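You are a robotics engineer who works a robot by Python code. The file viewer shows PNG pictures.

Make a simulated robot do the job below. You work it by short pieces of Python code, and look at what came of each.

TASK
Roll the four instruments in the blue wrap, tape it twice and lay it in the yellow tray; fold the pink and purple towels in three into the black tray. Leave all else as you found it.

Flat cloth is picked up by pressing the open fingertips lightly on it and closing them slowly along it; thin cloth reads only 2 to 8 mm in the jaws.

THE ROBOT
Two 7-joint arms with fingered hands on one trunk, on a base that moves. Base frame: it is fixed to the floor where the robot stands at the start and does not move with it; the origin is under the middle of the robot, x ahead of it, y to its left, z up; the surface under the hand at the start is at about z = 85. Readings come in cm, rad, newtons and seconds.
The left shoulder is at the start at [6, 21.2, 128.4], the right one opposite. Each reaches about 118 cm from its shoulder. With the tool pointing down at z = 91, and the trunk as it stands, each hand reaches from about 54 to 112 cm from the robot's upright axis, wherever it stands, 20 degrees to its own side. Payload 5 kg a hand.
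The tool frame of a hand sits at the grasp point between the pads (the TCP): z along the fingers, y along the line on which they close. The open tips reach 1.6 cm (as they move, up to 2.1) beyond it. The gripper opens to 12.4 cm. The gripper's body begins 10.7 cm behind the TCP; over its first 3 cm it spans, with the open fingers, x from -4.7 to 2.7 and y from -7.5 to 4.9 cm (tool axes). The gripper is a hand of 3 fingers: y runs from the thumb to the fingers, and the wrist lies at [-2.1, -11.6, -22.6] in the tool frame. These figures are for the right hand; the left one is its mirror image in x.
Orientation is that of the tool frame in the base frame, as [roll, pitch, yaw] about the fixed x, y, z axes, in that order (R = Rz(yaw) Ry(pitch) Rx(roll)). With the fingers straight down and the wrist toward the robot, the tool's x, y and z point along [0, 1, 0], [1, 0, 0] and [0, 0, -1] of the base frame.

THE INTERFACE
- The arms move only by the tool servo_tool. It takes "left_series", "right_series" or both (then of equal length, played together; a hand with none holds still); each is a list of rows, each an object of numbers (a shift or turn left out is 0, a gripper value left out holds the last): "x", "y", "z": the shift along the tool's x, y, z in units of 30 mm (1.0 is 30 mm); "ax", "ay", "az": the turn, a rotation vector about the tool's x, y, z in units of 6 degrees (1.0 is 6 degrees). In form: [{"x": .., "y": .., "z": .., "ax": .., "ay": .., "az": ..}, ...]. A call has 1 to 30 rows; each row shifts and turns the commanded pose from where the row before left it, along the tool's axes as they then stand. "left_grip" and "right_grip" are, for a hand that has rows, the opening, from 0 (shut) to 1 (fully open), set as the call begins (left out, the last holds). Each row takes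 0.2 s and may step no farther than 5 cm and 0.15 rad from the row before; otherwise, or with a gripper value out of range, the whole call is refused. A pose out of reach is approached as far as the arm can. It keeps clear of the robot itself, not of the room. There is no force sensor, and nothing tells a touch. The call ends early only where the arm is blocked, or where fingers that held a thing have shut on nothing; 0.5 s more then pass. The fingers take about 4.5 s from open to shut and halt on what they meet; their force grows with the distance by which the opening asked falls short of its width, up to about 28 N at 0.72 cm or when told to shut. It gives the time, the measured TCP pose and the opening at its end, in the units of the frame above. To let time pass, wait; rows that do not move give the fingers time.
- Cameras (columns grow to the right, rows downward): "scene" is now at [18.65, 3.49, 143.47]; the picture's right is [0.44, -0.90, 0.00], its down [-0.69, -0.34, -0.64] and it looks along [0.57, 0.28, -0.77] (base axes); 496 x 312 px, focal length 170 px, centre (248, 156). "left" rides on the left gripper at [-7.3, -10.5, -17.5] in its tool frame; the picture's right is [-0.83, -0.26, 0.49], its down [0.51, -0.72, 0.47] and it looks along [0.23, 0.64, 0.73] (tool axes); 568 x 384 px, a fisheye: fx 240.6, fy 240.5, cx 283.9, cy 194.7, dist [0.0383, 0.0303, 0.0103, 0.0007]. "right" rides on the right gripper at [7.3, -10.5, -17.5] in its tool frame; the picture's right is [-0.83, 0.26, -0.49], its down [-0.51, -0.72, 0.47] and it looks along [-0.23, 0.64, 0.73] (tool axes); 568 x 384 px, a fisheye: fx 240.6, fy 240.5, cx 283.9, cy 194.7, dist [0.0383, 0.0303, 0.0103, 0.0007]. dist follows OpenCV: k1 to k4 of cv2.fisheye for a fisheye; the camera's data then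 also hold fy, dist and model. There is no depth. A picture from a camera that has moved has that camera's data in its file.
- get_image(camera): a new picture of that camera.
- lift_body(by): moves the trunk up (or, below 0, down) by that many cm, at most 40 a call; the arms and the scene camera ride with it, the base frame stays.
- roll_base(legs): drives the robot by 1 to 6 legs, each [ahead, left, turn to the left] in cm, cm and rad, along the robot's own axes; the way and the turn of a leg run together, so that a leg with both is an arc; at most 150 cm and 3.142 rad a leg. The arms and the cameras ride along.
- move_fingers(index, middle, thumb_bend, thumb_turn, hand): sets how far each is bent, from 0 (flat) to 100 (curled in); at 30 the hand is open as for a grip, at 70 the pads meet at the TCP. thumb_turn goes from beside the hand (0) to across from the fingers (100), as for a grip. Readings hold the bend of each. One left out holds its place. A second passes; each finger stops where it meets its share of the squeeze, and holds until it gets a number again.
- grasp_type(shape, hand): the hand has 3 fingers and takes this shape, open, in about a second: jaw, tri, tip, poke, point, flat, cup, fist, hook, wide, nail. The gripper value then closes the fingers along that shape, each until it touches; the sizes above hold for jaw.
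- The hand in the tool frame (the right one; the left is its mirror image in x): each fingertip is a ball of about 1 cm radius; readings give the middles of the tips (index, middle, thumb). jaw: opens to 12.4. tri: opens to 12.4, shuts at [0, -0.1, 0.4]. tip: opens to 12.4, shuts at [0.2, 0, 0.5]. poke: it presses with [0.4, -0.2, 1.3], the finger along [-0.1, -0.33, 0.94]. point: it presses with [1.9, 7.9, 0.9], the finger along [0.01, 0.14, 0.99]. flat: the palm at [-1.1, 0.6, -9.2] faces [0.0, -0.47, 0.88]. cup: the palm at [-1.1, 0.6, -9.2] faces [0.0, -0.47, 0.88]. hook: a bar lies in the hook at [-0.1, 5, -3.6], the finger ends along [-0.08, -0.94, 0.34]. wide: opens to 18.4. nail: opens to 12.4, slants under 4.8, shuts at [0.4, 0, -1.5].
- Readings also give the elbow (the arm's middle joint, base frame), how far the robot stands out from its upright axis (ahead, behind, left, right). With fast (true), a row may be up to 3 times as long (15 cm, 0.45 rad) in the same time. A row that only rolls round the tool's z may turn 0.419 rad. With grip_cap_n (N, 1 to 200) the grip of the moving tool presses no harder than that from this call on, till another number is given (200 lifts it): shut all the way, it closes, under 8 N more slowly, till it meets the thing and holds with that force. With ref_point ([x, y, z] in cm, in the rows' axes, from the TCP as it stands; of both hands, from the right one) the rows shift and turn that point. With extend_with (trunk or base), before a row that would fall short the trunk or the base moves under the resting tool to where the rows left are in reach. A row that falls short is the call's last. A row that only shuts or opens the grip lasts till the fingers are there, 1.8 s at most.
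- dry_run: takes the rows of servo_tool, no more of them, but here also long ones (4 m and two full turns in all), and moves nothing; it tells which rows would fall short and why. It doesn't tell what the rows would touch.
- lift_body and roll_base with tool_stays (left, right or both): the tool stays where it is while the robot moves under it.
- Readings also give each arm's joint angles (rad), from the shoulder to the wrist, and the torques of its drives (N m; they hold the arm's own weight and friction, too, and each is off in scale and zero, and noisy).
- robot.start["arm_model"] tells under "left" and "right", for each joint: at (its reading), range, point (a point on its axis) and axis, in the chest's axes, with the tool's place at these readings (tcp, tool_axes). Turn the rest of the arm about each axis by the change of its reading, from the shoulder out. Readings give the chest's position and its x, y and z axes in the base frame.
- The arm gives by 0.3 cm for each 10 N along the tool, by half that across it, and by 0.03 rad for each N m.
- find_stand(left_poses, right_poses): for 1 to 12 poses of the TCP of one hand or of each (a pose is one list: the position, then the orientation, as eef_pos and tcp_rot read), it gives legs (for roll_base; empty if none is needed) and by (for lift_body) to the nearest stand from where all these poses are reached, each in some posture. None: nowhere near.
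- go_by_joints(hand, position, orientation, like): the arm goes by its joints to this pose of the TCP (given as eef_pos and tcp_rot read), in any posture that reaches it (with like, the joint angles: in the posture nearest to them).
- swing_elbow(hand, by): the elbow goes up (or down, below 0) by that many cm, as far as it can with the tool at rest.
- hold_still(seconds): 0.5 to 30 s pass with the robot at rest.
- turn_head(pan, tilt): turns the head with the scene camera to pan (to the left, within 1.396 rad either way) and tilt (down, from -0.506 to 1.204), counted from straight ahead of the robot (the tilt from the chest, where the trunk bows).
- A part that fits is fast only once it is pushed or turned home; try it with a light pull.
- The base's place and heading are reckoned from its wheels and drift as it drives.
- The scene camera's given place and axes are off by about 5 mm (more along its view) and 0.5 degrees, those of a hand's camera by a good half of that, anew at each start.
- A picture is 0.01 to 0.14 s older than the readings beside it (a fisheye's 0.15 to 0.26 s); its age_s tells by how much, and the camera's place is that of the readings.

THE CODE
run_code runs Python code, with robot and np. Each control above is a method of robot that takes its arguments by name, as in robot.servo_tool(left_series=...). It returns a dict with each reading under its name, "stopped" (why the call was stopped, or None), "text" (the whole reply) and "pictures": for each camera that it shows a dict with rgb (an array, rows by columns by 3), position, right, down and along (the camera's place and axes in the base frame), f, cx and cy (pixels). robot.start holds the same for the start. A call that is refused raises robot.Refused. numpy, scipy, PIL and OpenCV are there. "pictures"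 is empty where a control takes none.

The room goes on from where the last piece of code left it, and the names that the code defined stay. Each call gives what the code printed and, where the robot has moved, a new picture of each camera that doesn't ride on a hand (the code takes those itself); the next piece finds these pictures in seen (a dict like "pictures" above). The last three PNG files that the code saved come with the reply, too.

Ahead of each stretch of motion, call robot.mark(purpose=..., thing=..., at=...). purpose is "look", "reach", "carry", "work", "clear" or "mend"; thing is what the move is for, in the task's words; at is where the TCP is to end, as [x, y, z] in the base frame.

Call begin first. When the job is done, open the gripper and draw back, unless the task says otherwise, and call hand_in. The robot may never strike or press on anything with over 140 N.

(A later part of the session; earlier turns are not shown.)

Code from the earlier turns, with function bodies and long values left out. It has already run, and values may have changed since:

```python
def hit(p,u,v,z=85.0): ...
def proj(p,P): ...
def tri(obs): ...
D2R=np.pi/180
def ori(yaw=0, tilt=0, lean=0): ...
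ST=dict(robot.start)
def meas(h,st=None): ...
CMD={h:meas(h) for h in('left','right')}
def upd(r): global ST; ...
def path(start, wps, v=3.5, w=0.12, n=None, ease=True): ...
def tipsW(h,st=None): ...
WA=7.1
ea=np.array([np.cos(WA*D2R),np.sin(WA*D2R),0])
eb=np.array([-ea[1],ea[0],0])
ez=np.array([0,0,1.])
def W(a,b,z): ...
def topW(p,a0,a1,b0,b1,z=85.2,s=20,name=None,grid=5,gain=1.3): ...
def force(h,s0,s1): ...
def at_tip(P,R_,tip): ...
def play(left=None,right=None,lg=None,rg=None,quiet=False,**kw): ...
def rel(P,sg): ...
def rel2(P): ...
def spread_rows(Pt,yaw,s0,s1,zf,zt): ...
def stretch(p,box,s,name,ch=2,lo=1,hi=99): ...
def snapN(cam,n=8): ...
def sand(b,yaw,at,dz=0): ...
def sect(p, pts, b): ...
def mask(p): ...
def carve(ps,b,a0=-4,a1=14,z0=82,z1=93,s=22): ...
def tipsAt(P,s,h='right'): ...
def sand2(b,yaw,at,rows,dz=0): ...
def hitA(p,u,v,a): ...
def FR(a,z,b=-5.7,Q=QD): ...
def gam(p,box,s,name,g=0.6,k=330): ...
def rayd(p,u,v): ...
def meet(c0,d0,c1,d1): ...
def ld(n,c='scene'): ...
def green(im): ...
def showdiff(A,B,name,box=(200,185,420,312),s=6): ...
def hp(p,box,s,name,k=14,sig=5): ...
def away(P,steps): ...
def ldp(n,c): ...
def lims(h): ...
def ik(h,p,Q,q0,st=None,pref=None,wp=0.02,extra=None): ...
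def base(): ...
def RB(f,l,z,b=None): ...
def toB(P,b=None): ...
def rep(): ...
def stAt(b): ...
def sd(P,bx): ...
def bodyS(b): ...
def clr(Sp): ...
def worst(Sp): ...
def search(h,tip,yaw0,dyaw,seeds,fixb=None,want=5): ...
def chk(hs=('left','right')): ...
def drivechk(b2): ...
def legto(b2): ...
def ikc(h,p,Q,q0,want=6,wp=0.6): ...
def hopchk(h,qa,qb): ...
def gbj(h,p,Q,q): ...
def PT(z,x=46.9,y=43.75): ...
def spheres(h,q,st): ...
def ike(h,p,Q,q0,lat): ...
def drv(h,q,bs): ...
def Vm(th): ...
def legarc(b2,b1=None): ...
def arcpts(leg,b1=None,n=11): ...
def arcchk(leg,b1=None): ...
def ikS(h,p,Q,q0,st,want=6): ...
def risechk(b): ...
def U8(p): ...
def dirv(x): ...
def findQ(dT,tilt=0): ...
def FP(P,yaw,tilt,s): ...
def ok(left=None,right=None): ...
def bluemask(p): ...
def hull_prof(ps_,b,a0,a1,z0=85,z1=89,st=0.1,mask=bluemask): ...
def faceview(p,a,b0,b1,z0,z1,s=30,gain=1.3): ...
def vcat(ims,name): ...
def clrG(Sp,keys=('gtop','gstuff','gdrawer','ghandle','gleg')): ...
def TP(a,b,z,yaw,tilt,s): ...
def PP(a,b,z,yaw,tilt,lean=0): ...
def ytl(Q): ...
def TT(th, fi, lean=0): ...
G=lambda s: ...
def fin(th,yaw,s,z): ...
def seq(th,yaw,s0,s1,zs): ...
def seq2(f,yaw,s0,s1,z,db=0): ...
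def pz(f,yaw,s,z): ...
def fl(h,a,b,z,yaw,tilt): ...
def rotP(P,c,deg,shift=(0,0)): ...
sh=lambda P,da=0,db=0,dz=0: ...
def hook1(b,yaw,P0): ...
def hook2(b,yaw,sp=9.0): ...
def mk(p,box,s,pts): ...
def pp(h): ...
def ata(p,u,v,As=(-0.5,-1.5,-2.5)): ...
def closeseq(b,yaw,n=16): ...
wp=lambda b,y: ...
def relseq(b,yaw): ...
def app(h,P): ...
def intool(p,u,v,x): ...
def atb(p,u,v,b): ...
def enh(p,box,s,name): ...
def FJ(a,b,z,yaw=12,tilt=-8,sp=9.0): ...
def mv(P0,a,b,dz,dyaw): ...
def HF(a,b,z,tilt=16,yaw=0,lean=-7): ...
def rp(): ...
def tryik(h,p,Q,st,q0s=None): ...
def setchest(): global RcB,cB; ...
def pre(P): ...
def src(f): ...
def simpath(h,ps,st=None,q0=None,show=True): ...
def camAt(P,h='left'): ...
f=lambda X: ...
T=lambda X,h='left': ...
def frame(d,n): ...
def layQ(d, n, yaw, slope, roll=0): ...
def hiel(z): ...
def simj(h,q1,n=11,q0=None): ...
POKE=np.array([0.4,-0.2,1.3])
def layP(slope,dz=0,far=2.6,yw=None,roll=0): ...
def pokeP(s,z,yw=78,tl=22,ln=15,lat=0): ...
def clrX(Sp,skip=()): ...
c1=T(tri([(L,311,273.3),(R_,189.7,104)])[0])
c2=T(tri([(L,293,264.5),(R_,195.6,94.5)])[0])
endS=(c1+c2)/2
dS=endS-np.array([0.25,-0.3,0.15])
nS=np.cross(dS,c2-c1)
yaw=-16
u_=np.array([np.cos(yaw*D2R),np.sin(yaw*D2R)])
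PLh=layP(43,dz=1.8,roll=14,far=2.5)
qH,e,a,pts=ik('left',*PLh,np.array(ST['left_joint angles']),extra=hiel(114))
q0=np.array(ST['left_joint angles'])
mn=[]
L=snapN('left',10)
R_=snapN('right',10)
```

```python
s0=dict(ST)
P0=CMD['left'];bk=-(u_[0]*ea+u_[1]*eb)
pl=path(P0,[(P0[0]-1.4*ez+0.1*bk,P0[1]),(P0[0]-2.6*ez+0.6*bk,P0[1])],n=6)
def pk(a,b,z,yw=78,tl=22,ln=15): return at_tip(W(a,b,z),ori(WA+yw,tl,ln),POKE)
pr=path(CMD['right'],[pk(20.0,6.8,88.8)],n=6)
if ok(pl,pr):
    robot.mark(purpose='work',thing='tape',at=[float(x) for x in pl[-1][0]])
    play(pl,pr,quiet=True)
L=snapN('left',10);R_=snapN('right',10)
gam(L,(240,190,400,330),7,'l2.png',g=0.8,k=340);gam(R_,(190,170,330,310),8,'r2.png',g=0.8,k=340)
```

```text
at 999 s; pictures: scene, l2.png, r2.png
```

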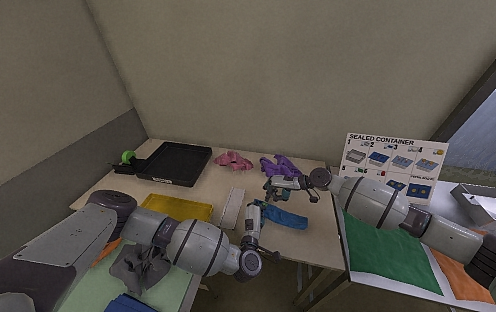

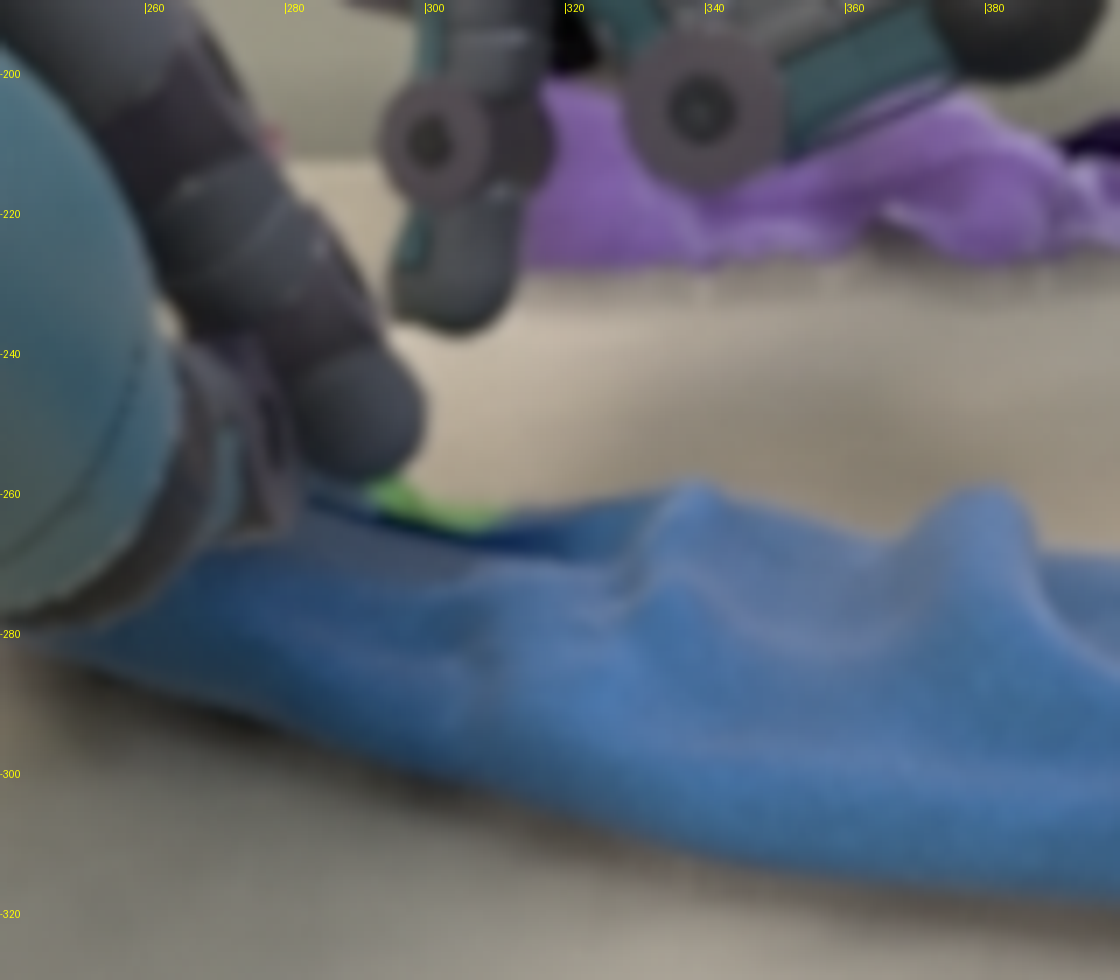

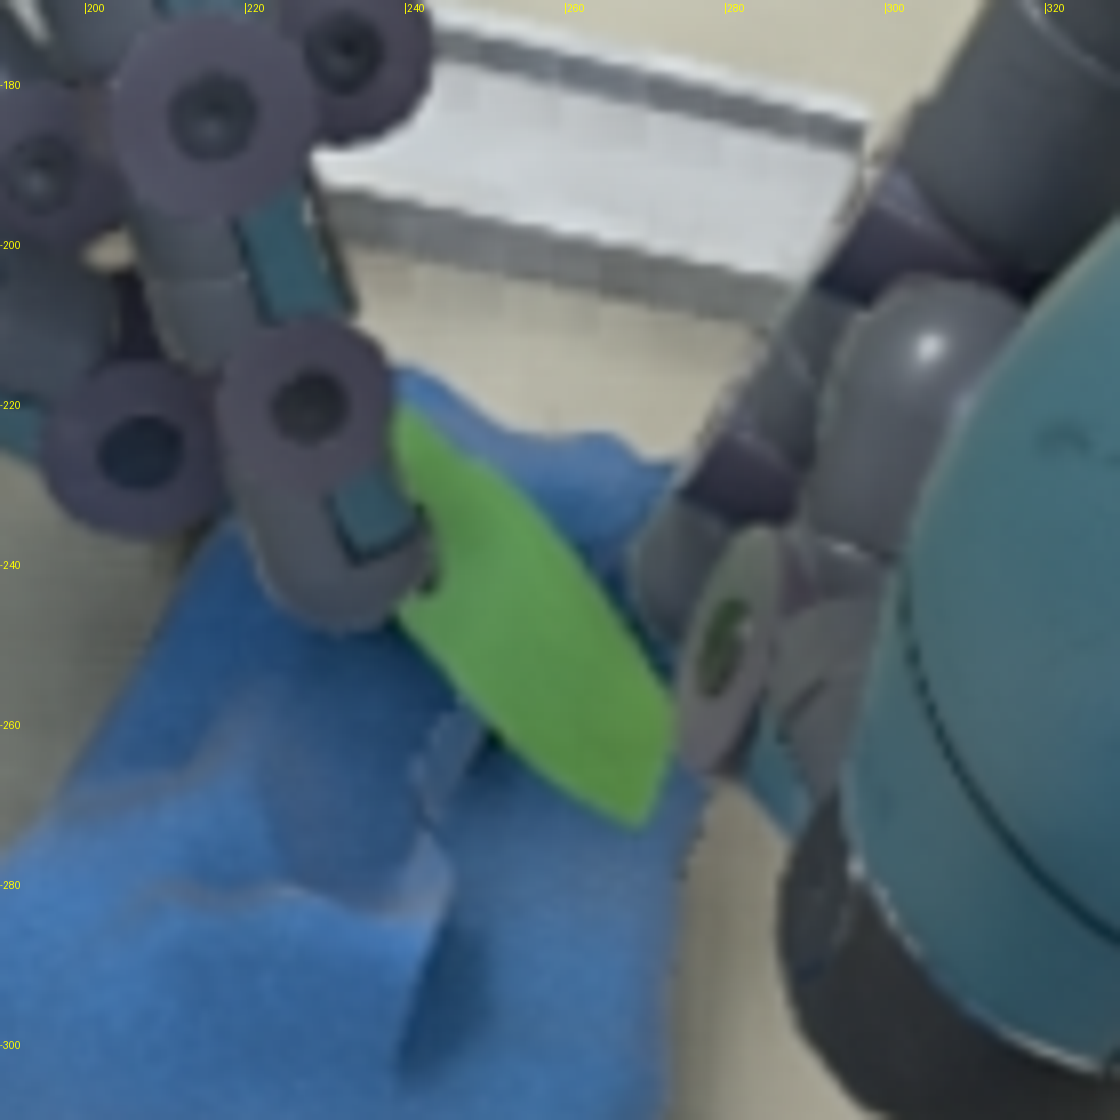

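```python
print(f(tri([(L,311,263.5),(R_,269.5,272.5)])[0]),[f(hit(R_,u,v,86.2)) for u,v in[(269.5,272.5),(274,258),(260,267),(250,261),(278,268)]])
e=(hit(R_,269.5,272.5,86.2)+hit(R_,274,258,86.3))/2;print(f(e))
tgt=f(e)[:2]-0.75*u_;print(tgt)
s0=dict(ST)
pr=path(CMD['right'],[pk(tgt[0]+0.1,tgt[1],87.0),pk(tgt[0],tgt[1],85.8)],n=6)+[pk(tgt[0],tgt[1],85.8)]*2
if ok(None,pr):
    robot.mark(purpose='work',thing='tape',at=[float(x) for x in pr[-1][0]])
    play(None,pr,quiet=True)
rp()
L=snapN('left',10);R_=snapN('right',10)
gam(L,(240,190,400,330),7,'l2.png',g=0.8,k=340);gam(R_,(190,160,330,300),8,'r2.png',g=0.8,k=340)
```

```text
[20.27  6.3  85.62] [array([20.11,  6.01, 86.2 ]), array([20.81,  8.05, 86.2 ]), array([19.19,  6.58, 86.2 ]), array([18.21,  7.19, 86.2 ]), array([21.07,  6.73, 86.2 ])]
[20.44  6.98 86.25]
[19.71905373  7.18672802]
[[0.52, 0.12, 0.42], [-1.19, -0.44, -5.72], [0.84, -0.43, -5.03]] [array([19.85,  7.1 , 86.8 ]), array([22.23,  3.69, 91.66]), array([20.21,  4.4 , 91.56])] [ 1.1 -0.7  2.2] [ 0.01 -0.03  0.07] [-1.67 -0.33 -1.57  0.5  -0.27 -0.28  0.16]
at 1001 s; pictures: scene, l2.png, r2.png
```

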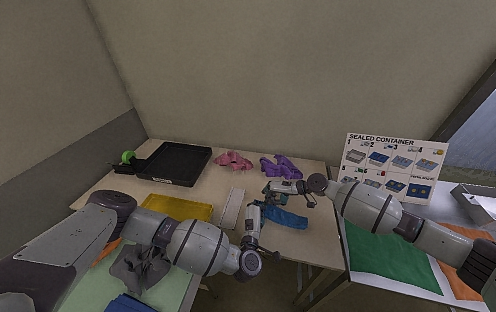

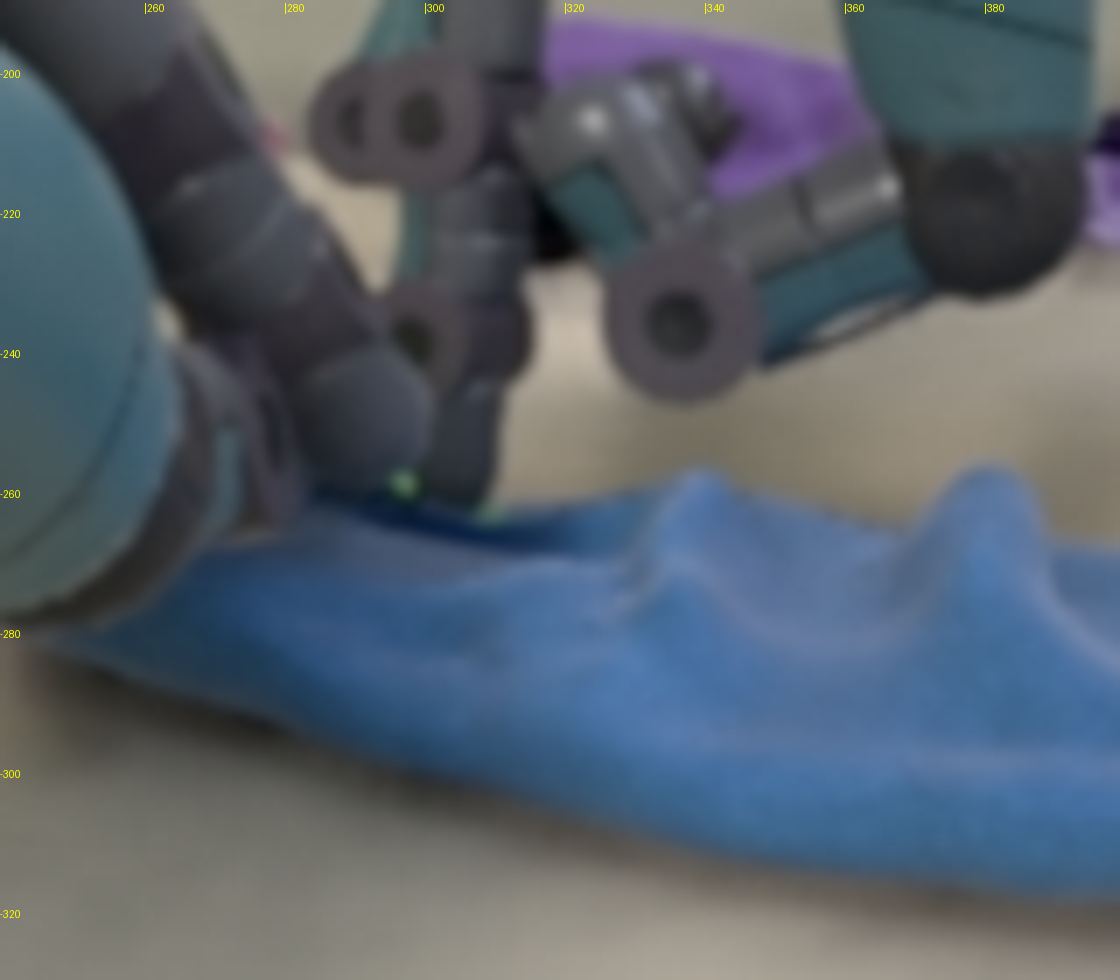

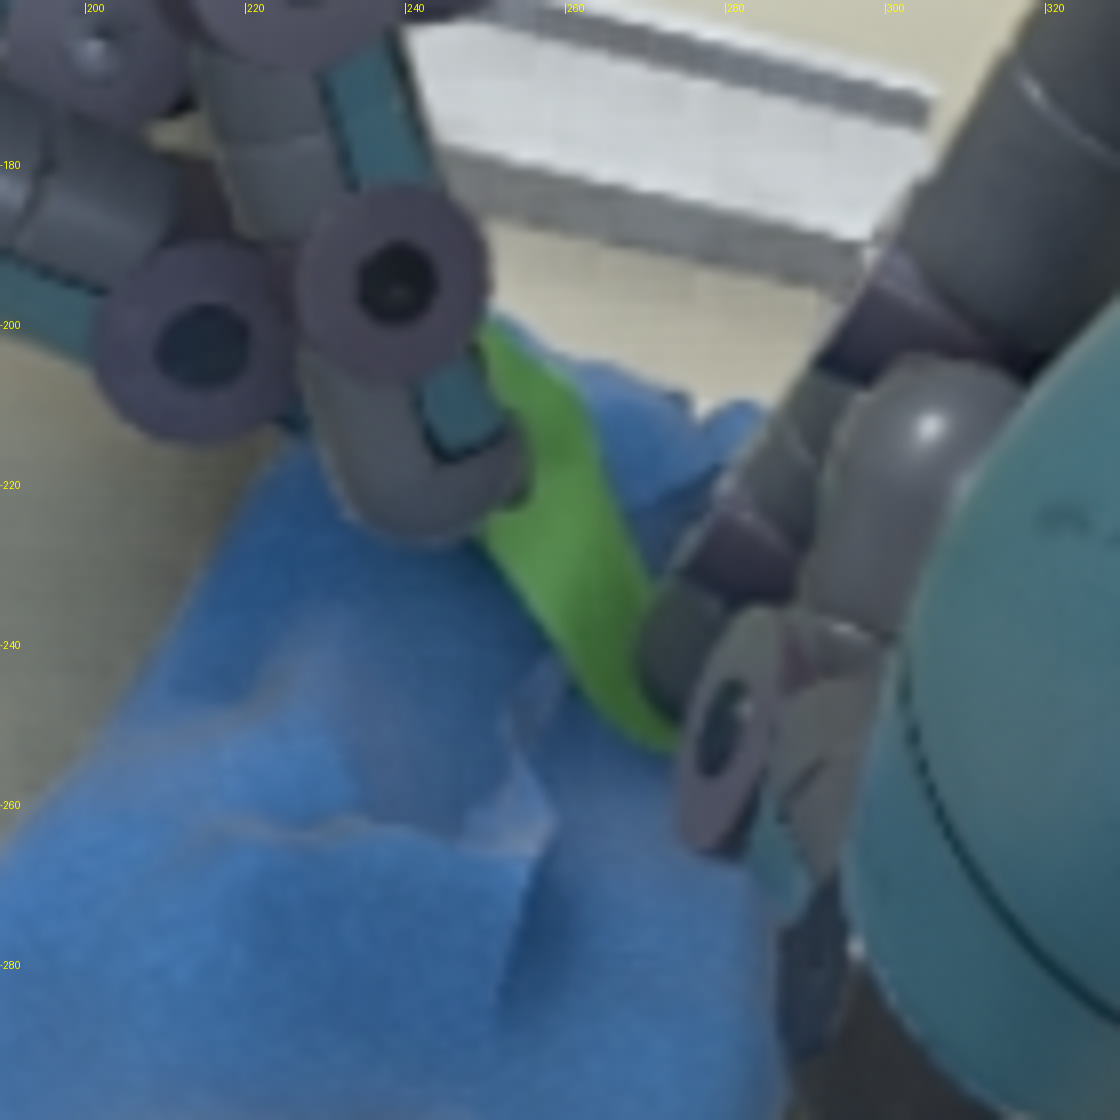

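```python
pr=[pk(tgt[0],tgt[1],85.55)]*3
if ok(None,pr):play(None,pr,quiet=True)
rp()
robot.mark(purpose='clear',thing='tape',at=[float(x) for x in CMD['left'][0]+np.array([-5,3,4])])
upd(robot.move_fingers(index=56,hand='left'))
print(ST['left_fingertips'],ST['left_bend'])
L=snapN('left',10);R_=snapN('right',10)
gam(L,(240,190,400,330),7,'l2.png',g=0.8,k=340);gam(R_,(190,160,330,300),8,'r2.png',g=0.8,k=340)
```

```text
[[0.52, 0.12, 0.42], [-1.19, -0.44, -5.72], [0.84, -0.43, -5.03]] [array([19.86,  7.11, 86.7 ]), array([22.24,  3.7 , 91.56]), array([20.22,  4.41, 91.46])] [-0.3 -2.2  7.8] [ 0.02 -0.02  0.22] [-2.41 -0.88 -3.68 -1.04 -1.13 -0.29 -0.07]
[[-0.79, -0.35, 0.09], [1.33, -0.26, -7.04], [0.99, 0.38, -0.03]] [73.0, 100.0, 70.0, 100.0]
at 1004 s; pictures: scene, l2.png, r2.png
```

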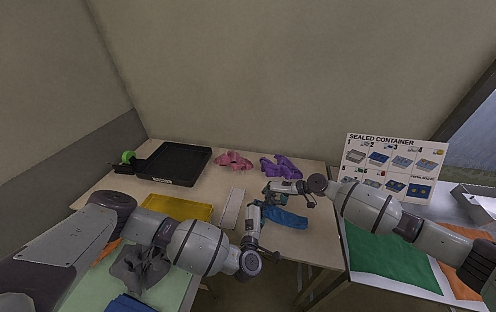

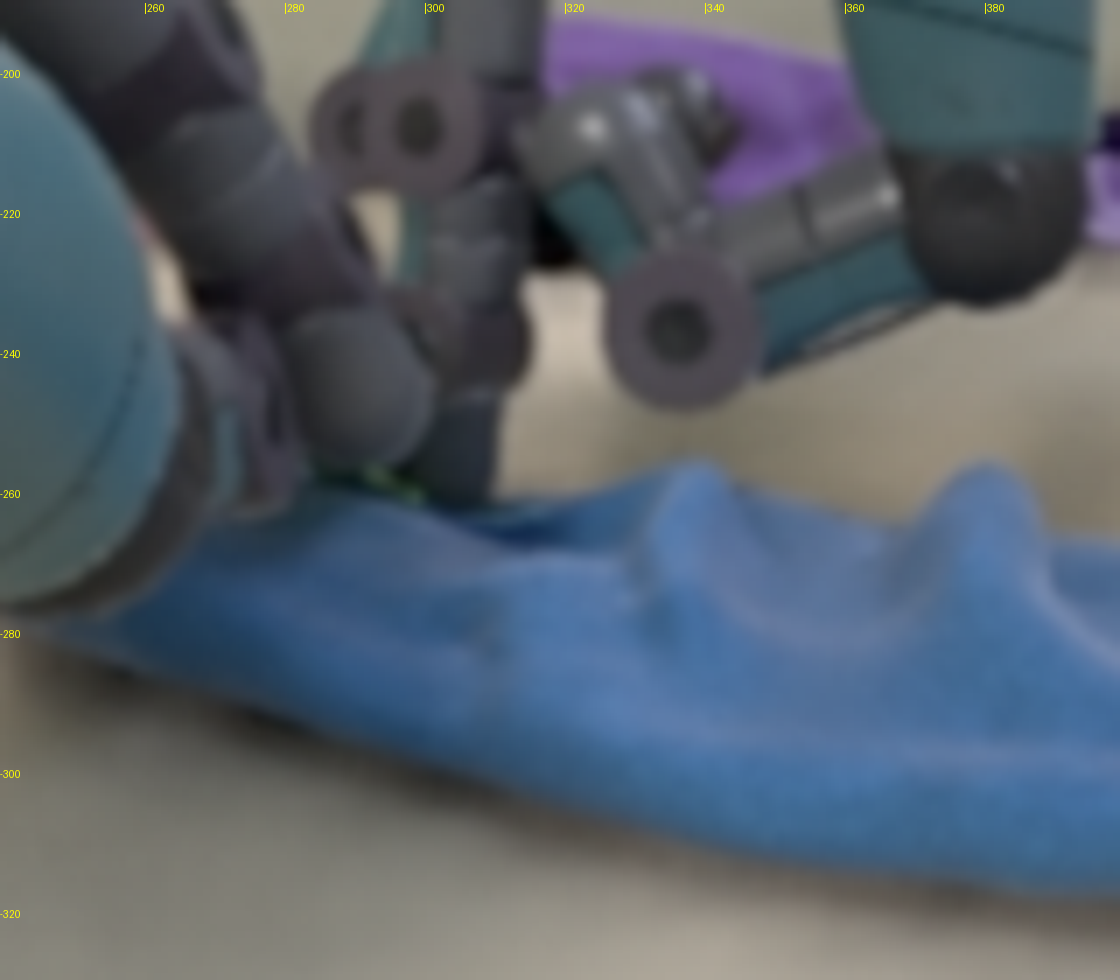

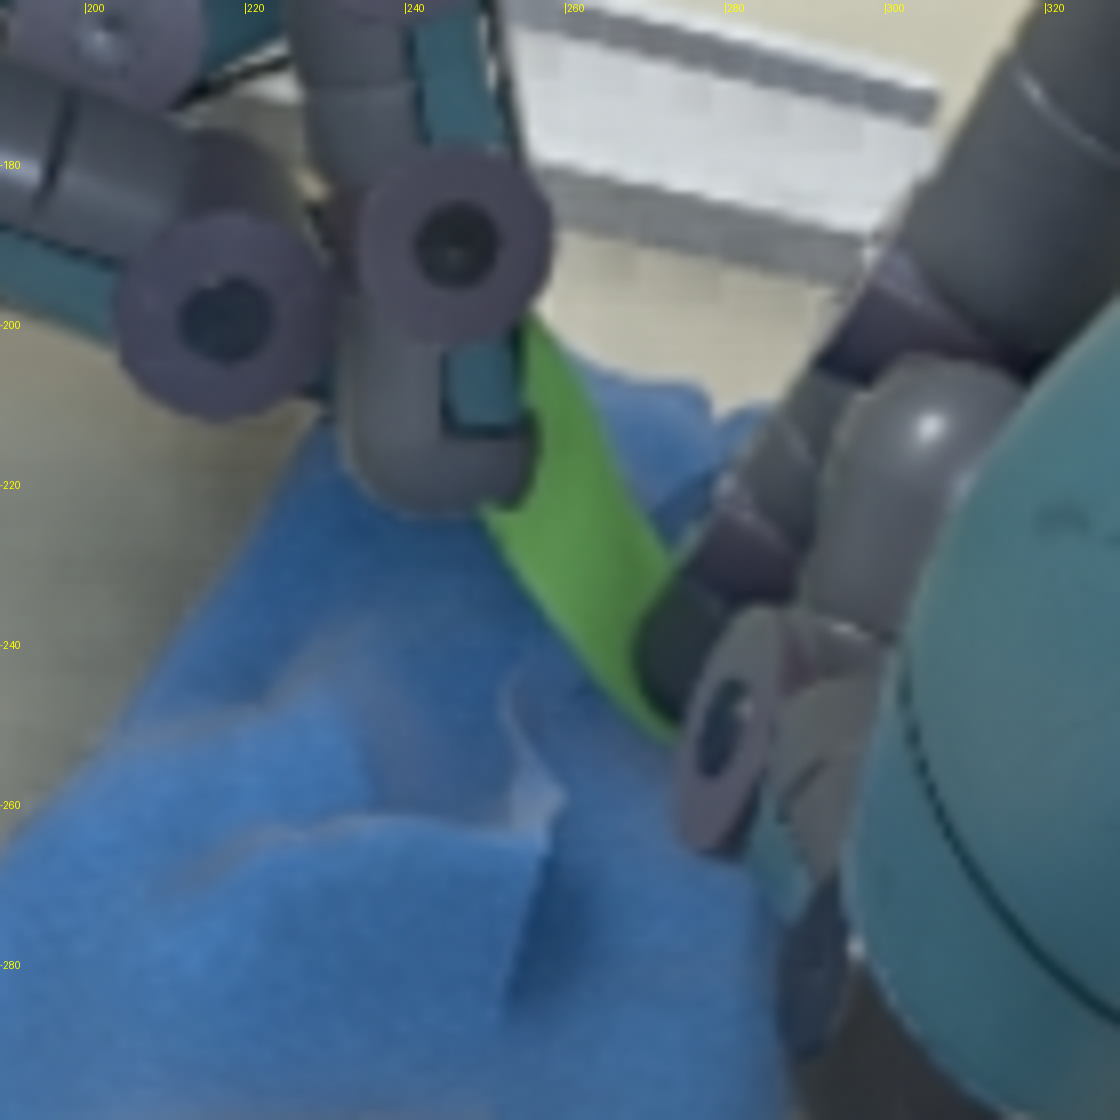

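```python
P0=CMD['left']
pl=[P0]*4+path(P0,[(P0[0]+0.5*ez+0.3*(-bk),P0[1])],n=3,ease=False)
if ok(pl,None):play(pl,None,lg=0.22,quiet=True,grip_cap_n=60)
print(ST['left_fingertips'],ST['left_bend'],[f(t) for t in tipsW('left')])
L=snapN('left',10);R_=snapN('right',10)
gam(L,(240,190,400,330),7,'l2.png',g=0.8,k=340);gam(R_,(190,160,330,300),8,'r2.png',g=0.8,k=340)
```

```text
[[-0.16, 2.36, 0.52], [1.32, -0.37, -5.64], [0.02, -2.52, 0.37]] [60.0, 93.0, 61.0, 100.0] [array([18.53,  8.57, 90.78]), array([11.87, 10.13, 91.67]), array([15.47,  6.73, 87.44])]
at 1007 s; pictures: scene, l2.png, r2.png
```

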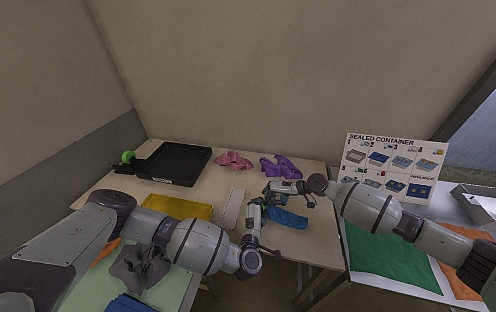

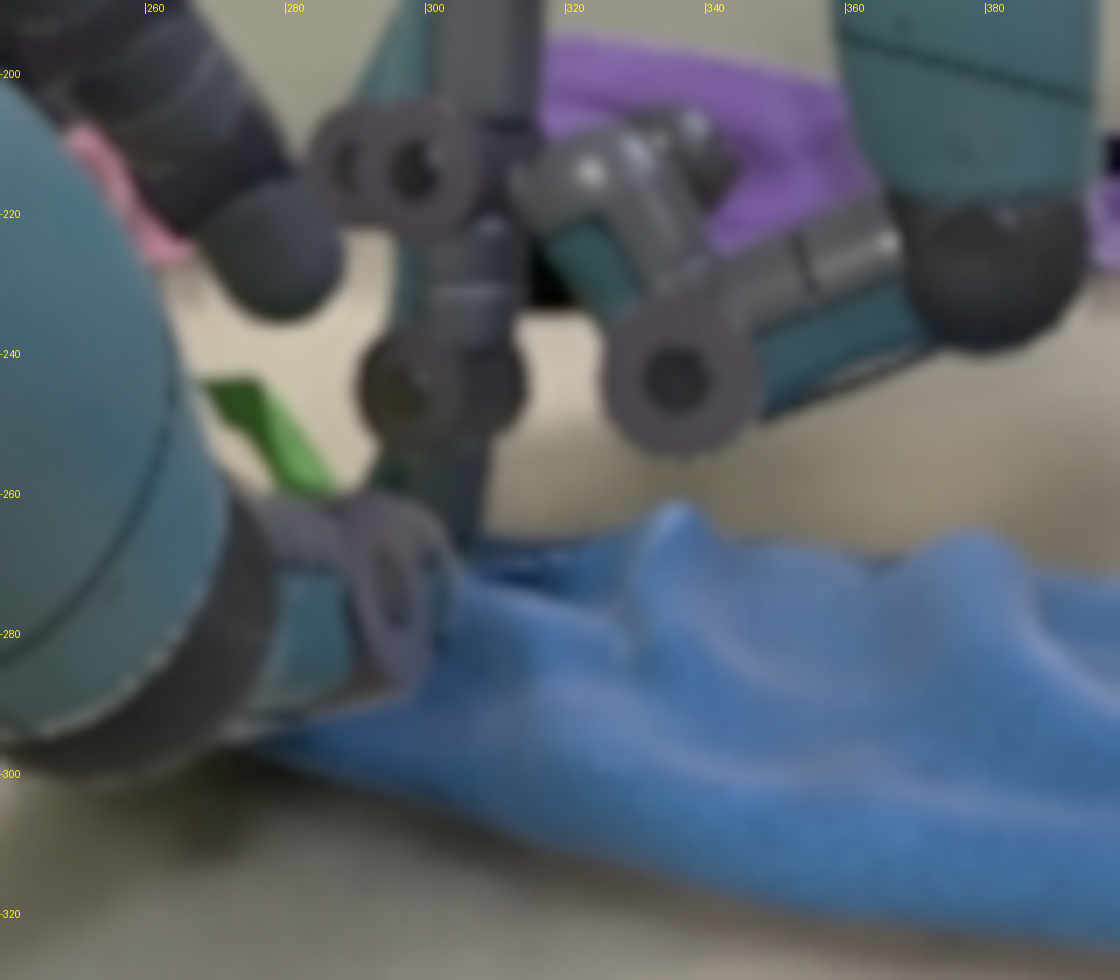

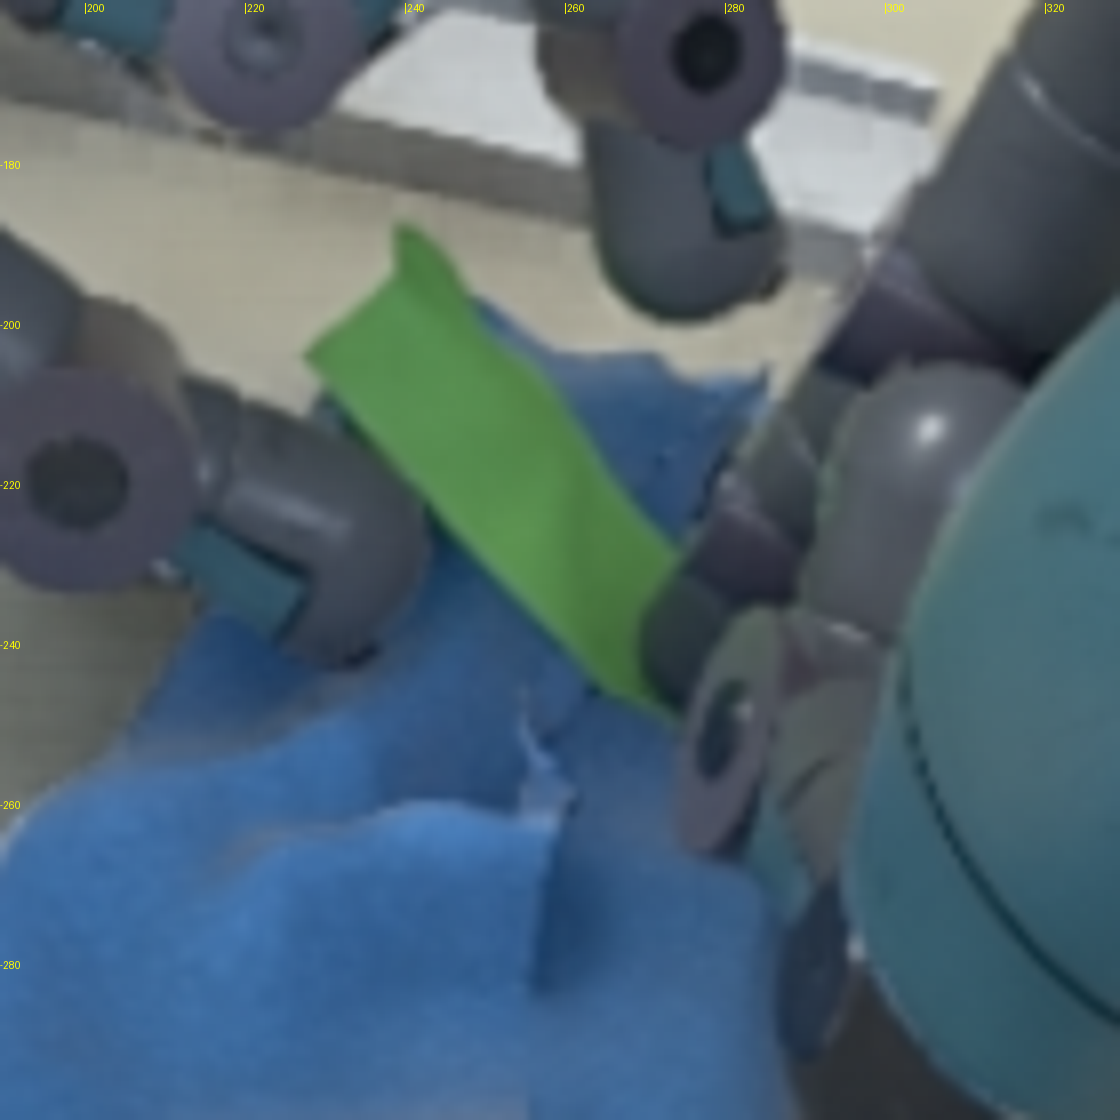

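```python
P0=CMD['left']
PLb=(W(11,19,97),ori(WA-12,44,-8))
pl=path(P0,[(P0[0]+2.6*bk+1.0*ez-0.3*eb,P0[1]),(P0[0]+5.5*bk+4*ez+1.5*eb,P0[1]),PLb],v=3)
simpath('left',pl)
N=len(pl)
pr=[CMD['right']]*4+path(CMD['right'],[pk(tgt[0]+0.2,tgt[1],88.3)],n=3,ease=False)
if ok(pl,pr):
    robot.mark(purpose='clear',thing='tape',at=[float(x) for x in PLb[0]])
    play(pl,pr,quiet=True)
chk(('left',))
L=snapN('left',10);R_=snapN('right',10)
gam(L,(300,170,460,310),7,'l2.png',g=0.8,k=340);gam(R_,(190,170,330,310),8,'r2.png',g=0.8,k=340)
```

```text
left max e 0.0 max a 0.0 min clr (9.1, 'gstuff', 7) end q [ 1.5   0.84 -2.32  2.29 -0.78 -1.24  2.21] elbow [26.0, 55.0, 129.0]
left clear (7.3, 'top', 14) elbow [ 23.  56. 126.] q [1.375, 0.902, -2.171, 2.288, -0.796, -1.162, 2.129]
at 1009 s; pictures: scene, l2.png, r2.png
```

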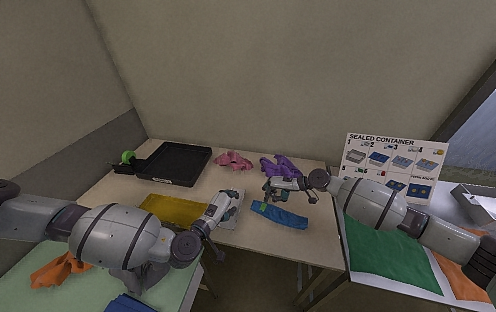

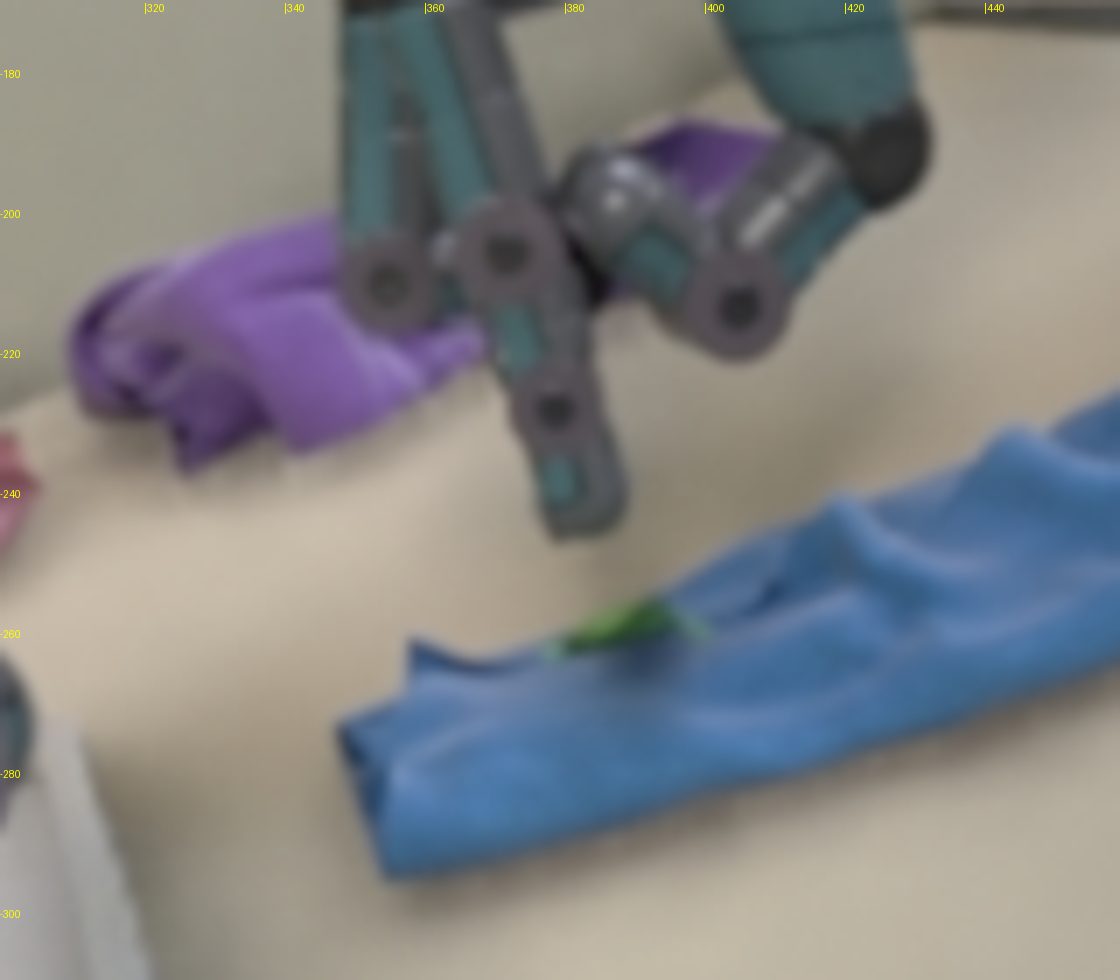

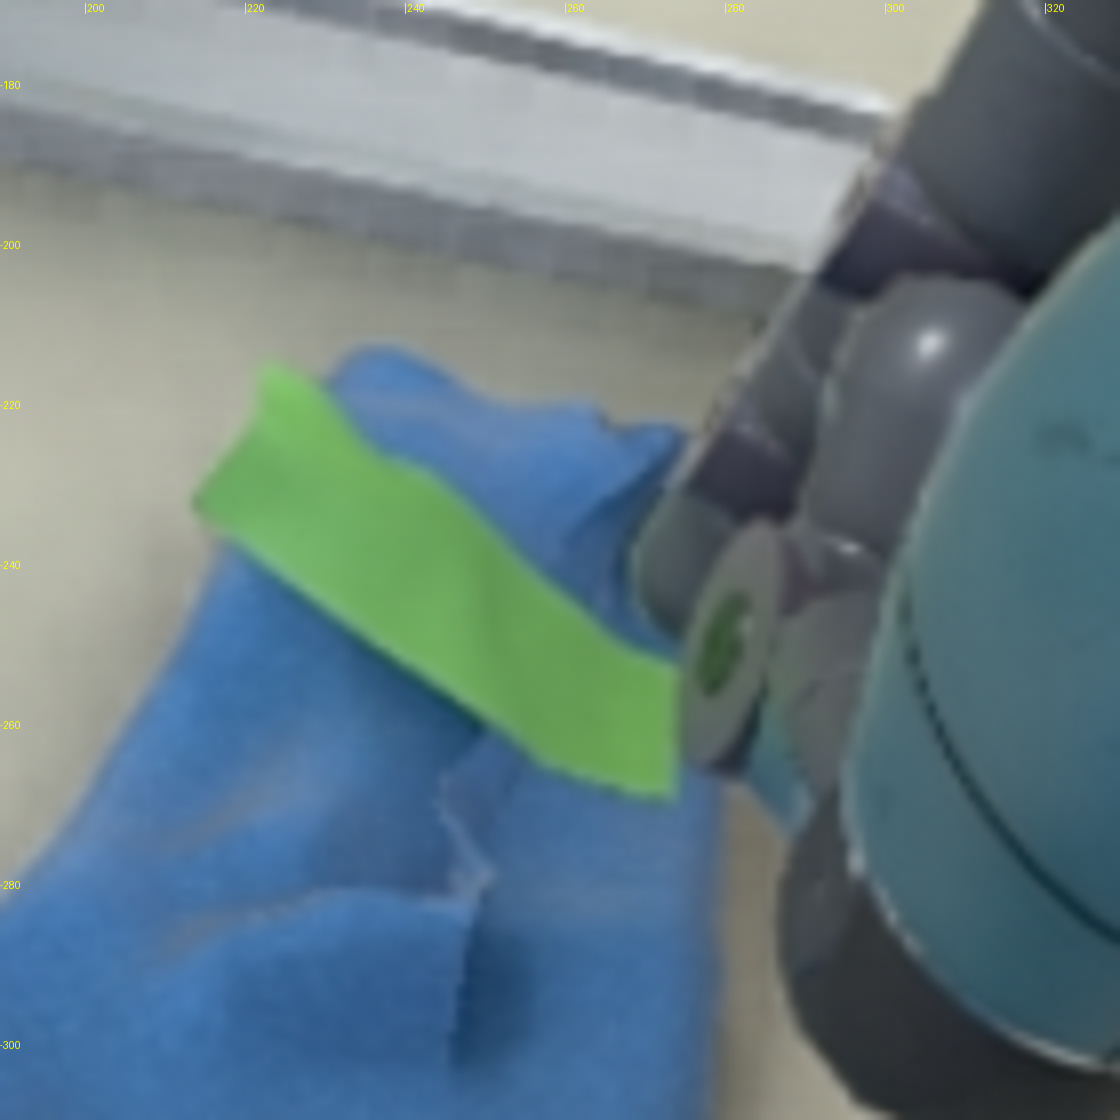

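```python
n1=tri([(L,400.5,260),(R_,213.5,232)]);n2=tri([(L,376,263),(R_,223,214.5)]);print(f(n1[0]),n1[1],f(n2[0]),n2[1])
e1=hit(R_,274,269.5,86.1);print(f(e1),f(hit(R_,275,253,86.1)),f(hit(R_,257,265,86.2)),f(hit(R_,267,250,86.2)))
topW(U8(R_),8,26,-4,18,86.3,44,'a.png',2,1.3)
```

```text
[14.04  8.09 88.08] [0.07 0.07] [14.85 10.62 88.57] [0.16 0.16]
[20.36  6.43 86.1 ] [20.74  8.71 86.1 ] [18.64  6.65 86.2 ] [19.85  8.88 86.2 ]
at 1009 s; pictures: a.png
```

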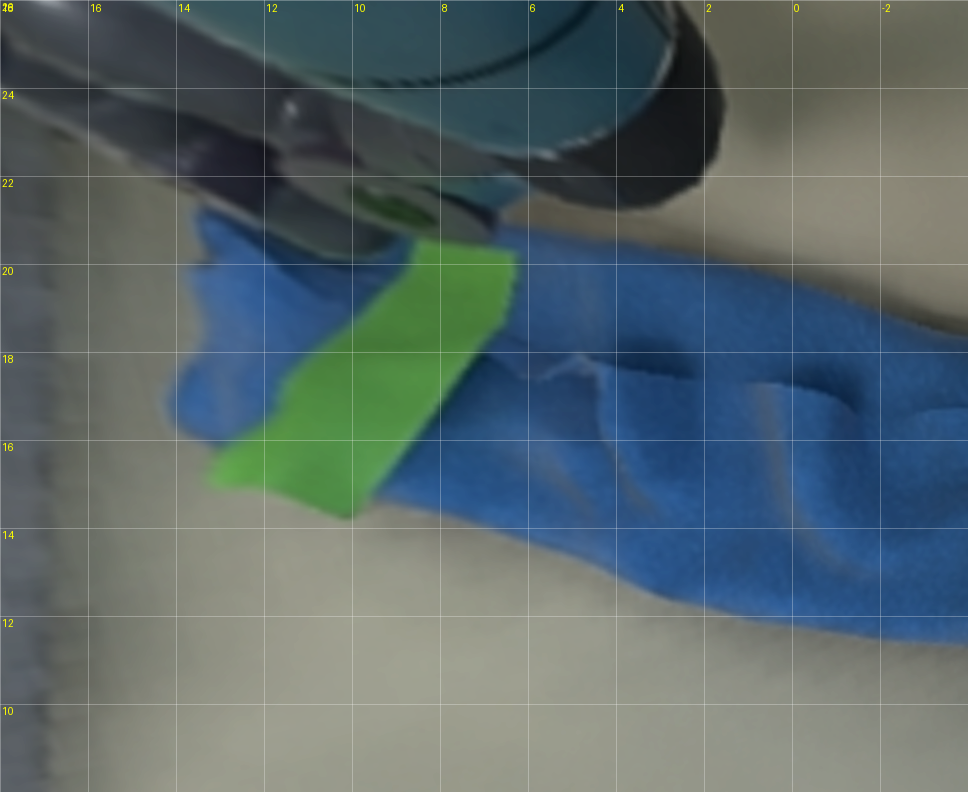

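```python
def pressAt(a,b,z0=85.85,hop=87.6,F=6.0,zmin=85.15,**k):
    cur=f(CMD['right'][0]+CMD['right'][1]@POKE)
    wp=[]
    if cur[2]<hop-0.3: wp.append(pk(cur[0]+0.15*(a-cur[0]),cur[1]+0.15*(b-cur[1]),hop,**k))
    wp+=[pk(a,b,hop-0.3,**k),pk(a,b,z0,**k)]
    pr=path(CMD['right'],wp,n=6)
    if not ok(None,pr):return
    play(None,pr,quiet=True);z=z0
    dz=meas('right')[0][2]-CMD['right'][0][2];Fz=force('right',sFree,ST)[2]
    if Fz<F-2:
        z=max(zmin,z0-0.045*(F-max(Fz,0))-(0.15 if Fz<1.5 else 0))
        play(None,[pk(a,b,z,**k)]*2,quiet=True)
    print((a,b),'z',round(z,2),'F0',Fz,'F',force('right',sFree,ST),'ball',f(tipsW('right')[0]))
sFree=dict(ST)
robot.mark(purpose='work',thing='tape',at=[float(x) for x in pk(15.8,8.85,85.6)[0]])
pressAt(18.8,7.95,z0=85.75)
pressAt(17.2,8.4,z0=85.75,hop=87.9)
L=snapN('left',10);R_=snapN('right',10)
gam(L,(320,180,460,310),8,'l2.png',g=0.8,k=340);gam(R_,(200,170,340,310),8,'r2.png',g=0.8,k=340)
```

```text
(18.8, 7.95) z 85.75 F0 8.1 F [-1.  -3.2  8.1] ball [19.07  7.93 86.87]
(17.2, 8.4) z 85.75 F0 13.0 F [-1.9 -3.1 13. ] ball [17.42  8.18 87.01]
at 1012 s; pictures: scene, l2.png, r2.png
```

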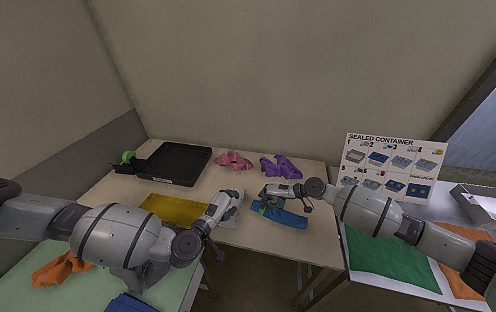

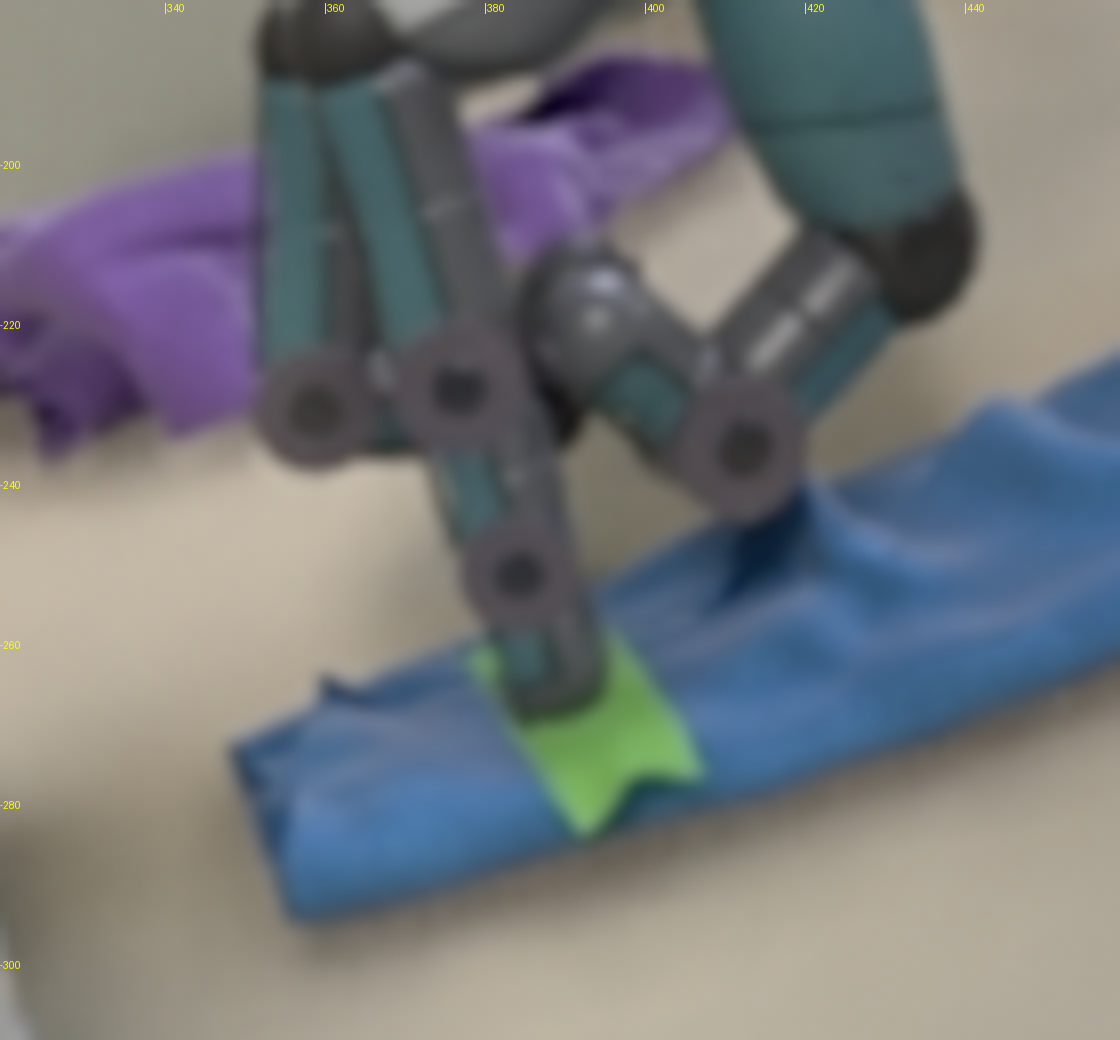

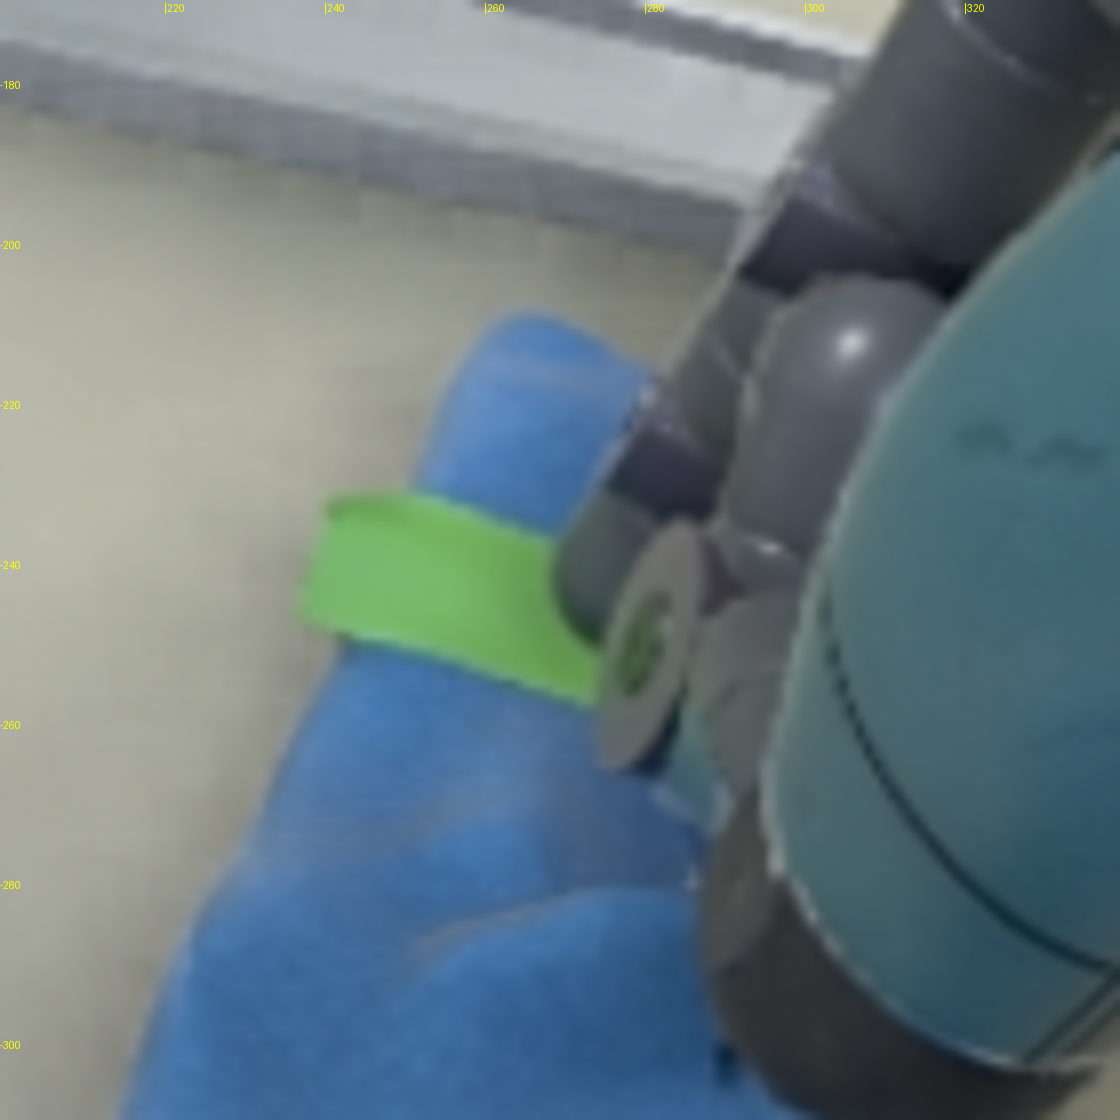

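```python
pressAt(15.4,8.8,z0=85.6,hop=87.7)
pr=path(CMD['right'],[pk(15.5,8.6,87.8),pk(18.5,-1,90.5),pk(20,-6.0,90.5)],v=2.8)
if ok(None,pr):
    robot.mark(purpose='clear',thing='tape',at=[float(x) for x in pr[-1][0]])
    play(None,pr,quiet=True)
L=snapN('left',10);R_=snapN('right',12)
gam(L,(330,170,540,320),6,'l2.png',g=0.8,k=340);gam(R_,(170,150,340,350),6,'r2.png',g=0.9,k=340)
vcat([topW(U8(R_),6,24,-14,18,86.3,34,None,2,1.3),topW(U8(L),6,24,-14,18,86.3,34,None,2,1.5)],'a.png')
```

```text
(15.4, 8.8) z 85.6 F0 4.0 F [ 0.1 -3.2  4. ] ball [15.56  8.62 86.57]
at 1016 s; pictures: scene, l2.png, r2.png, a.png
```

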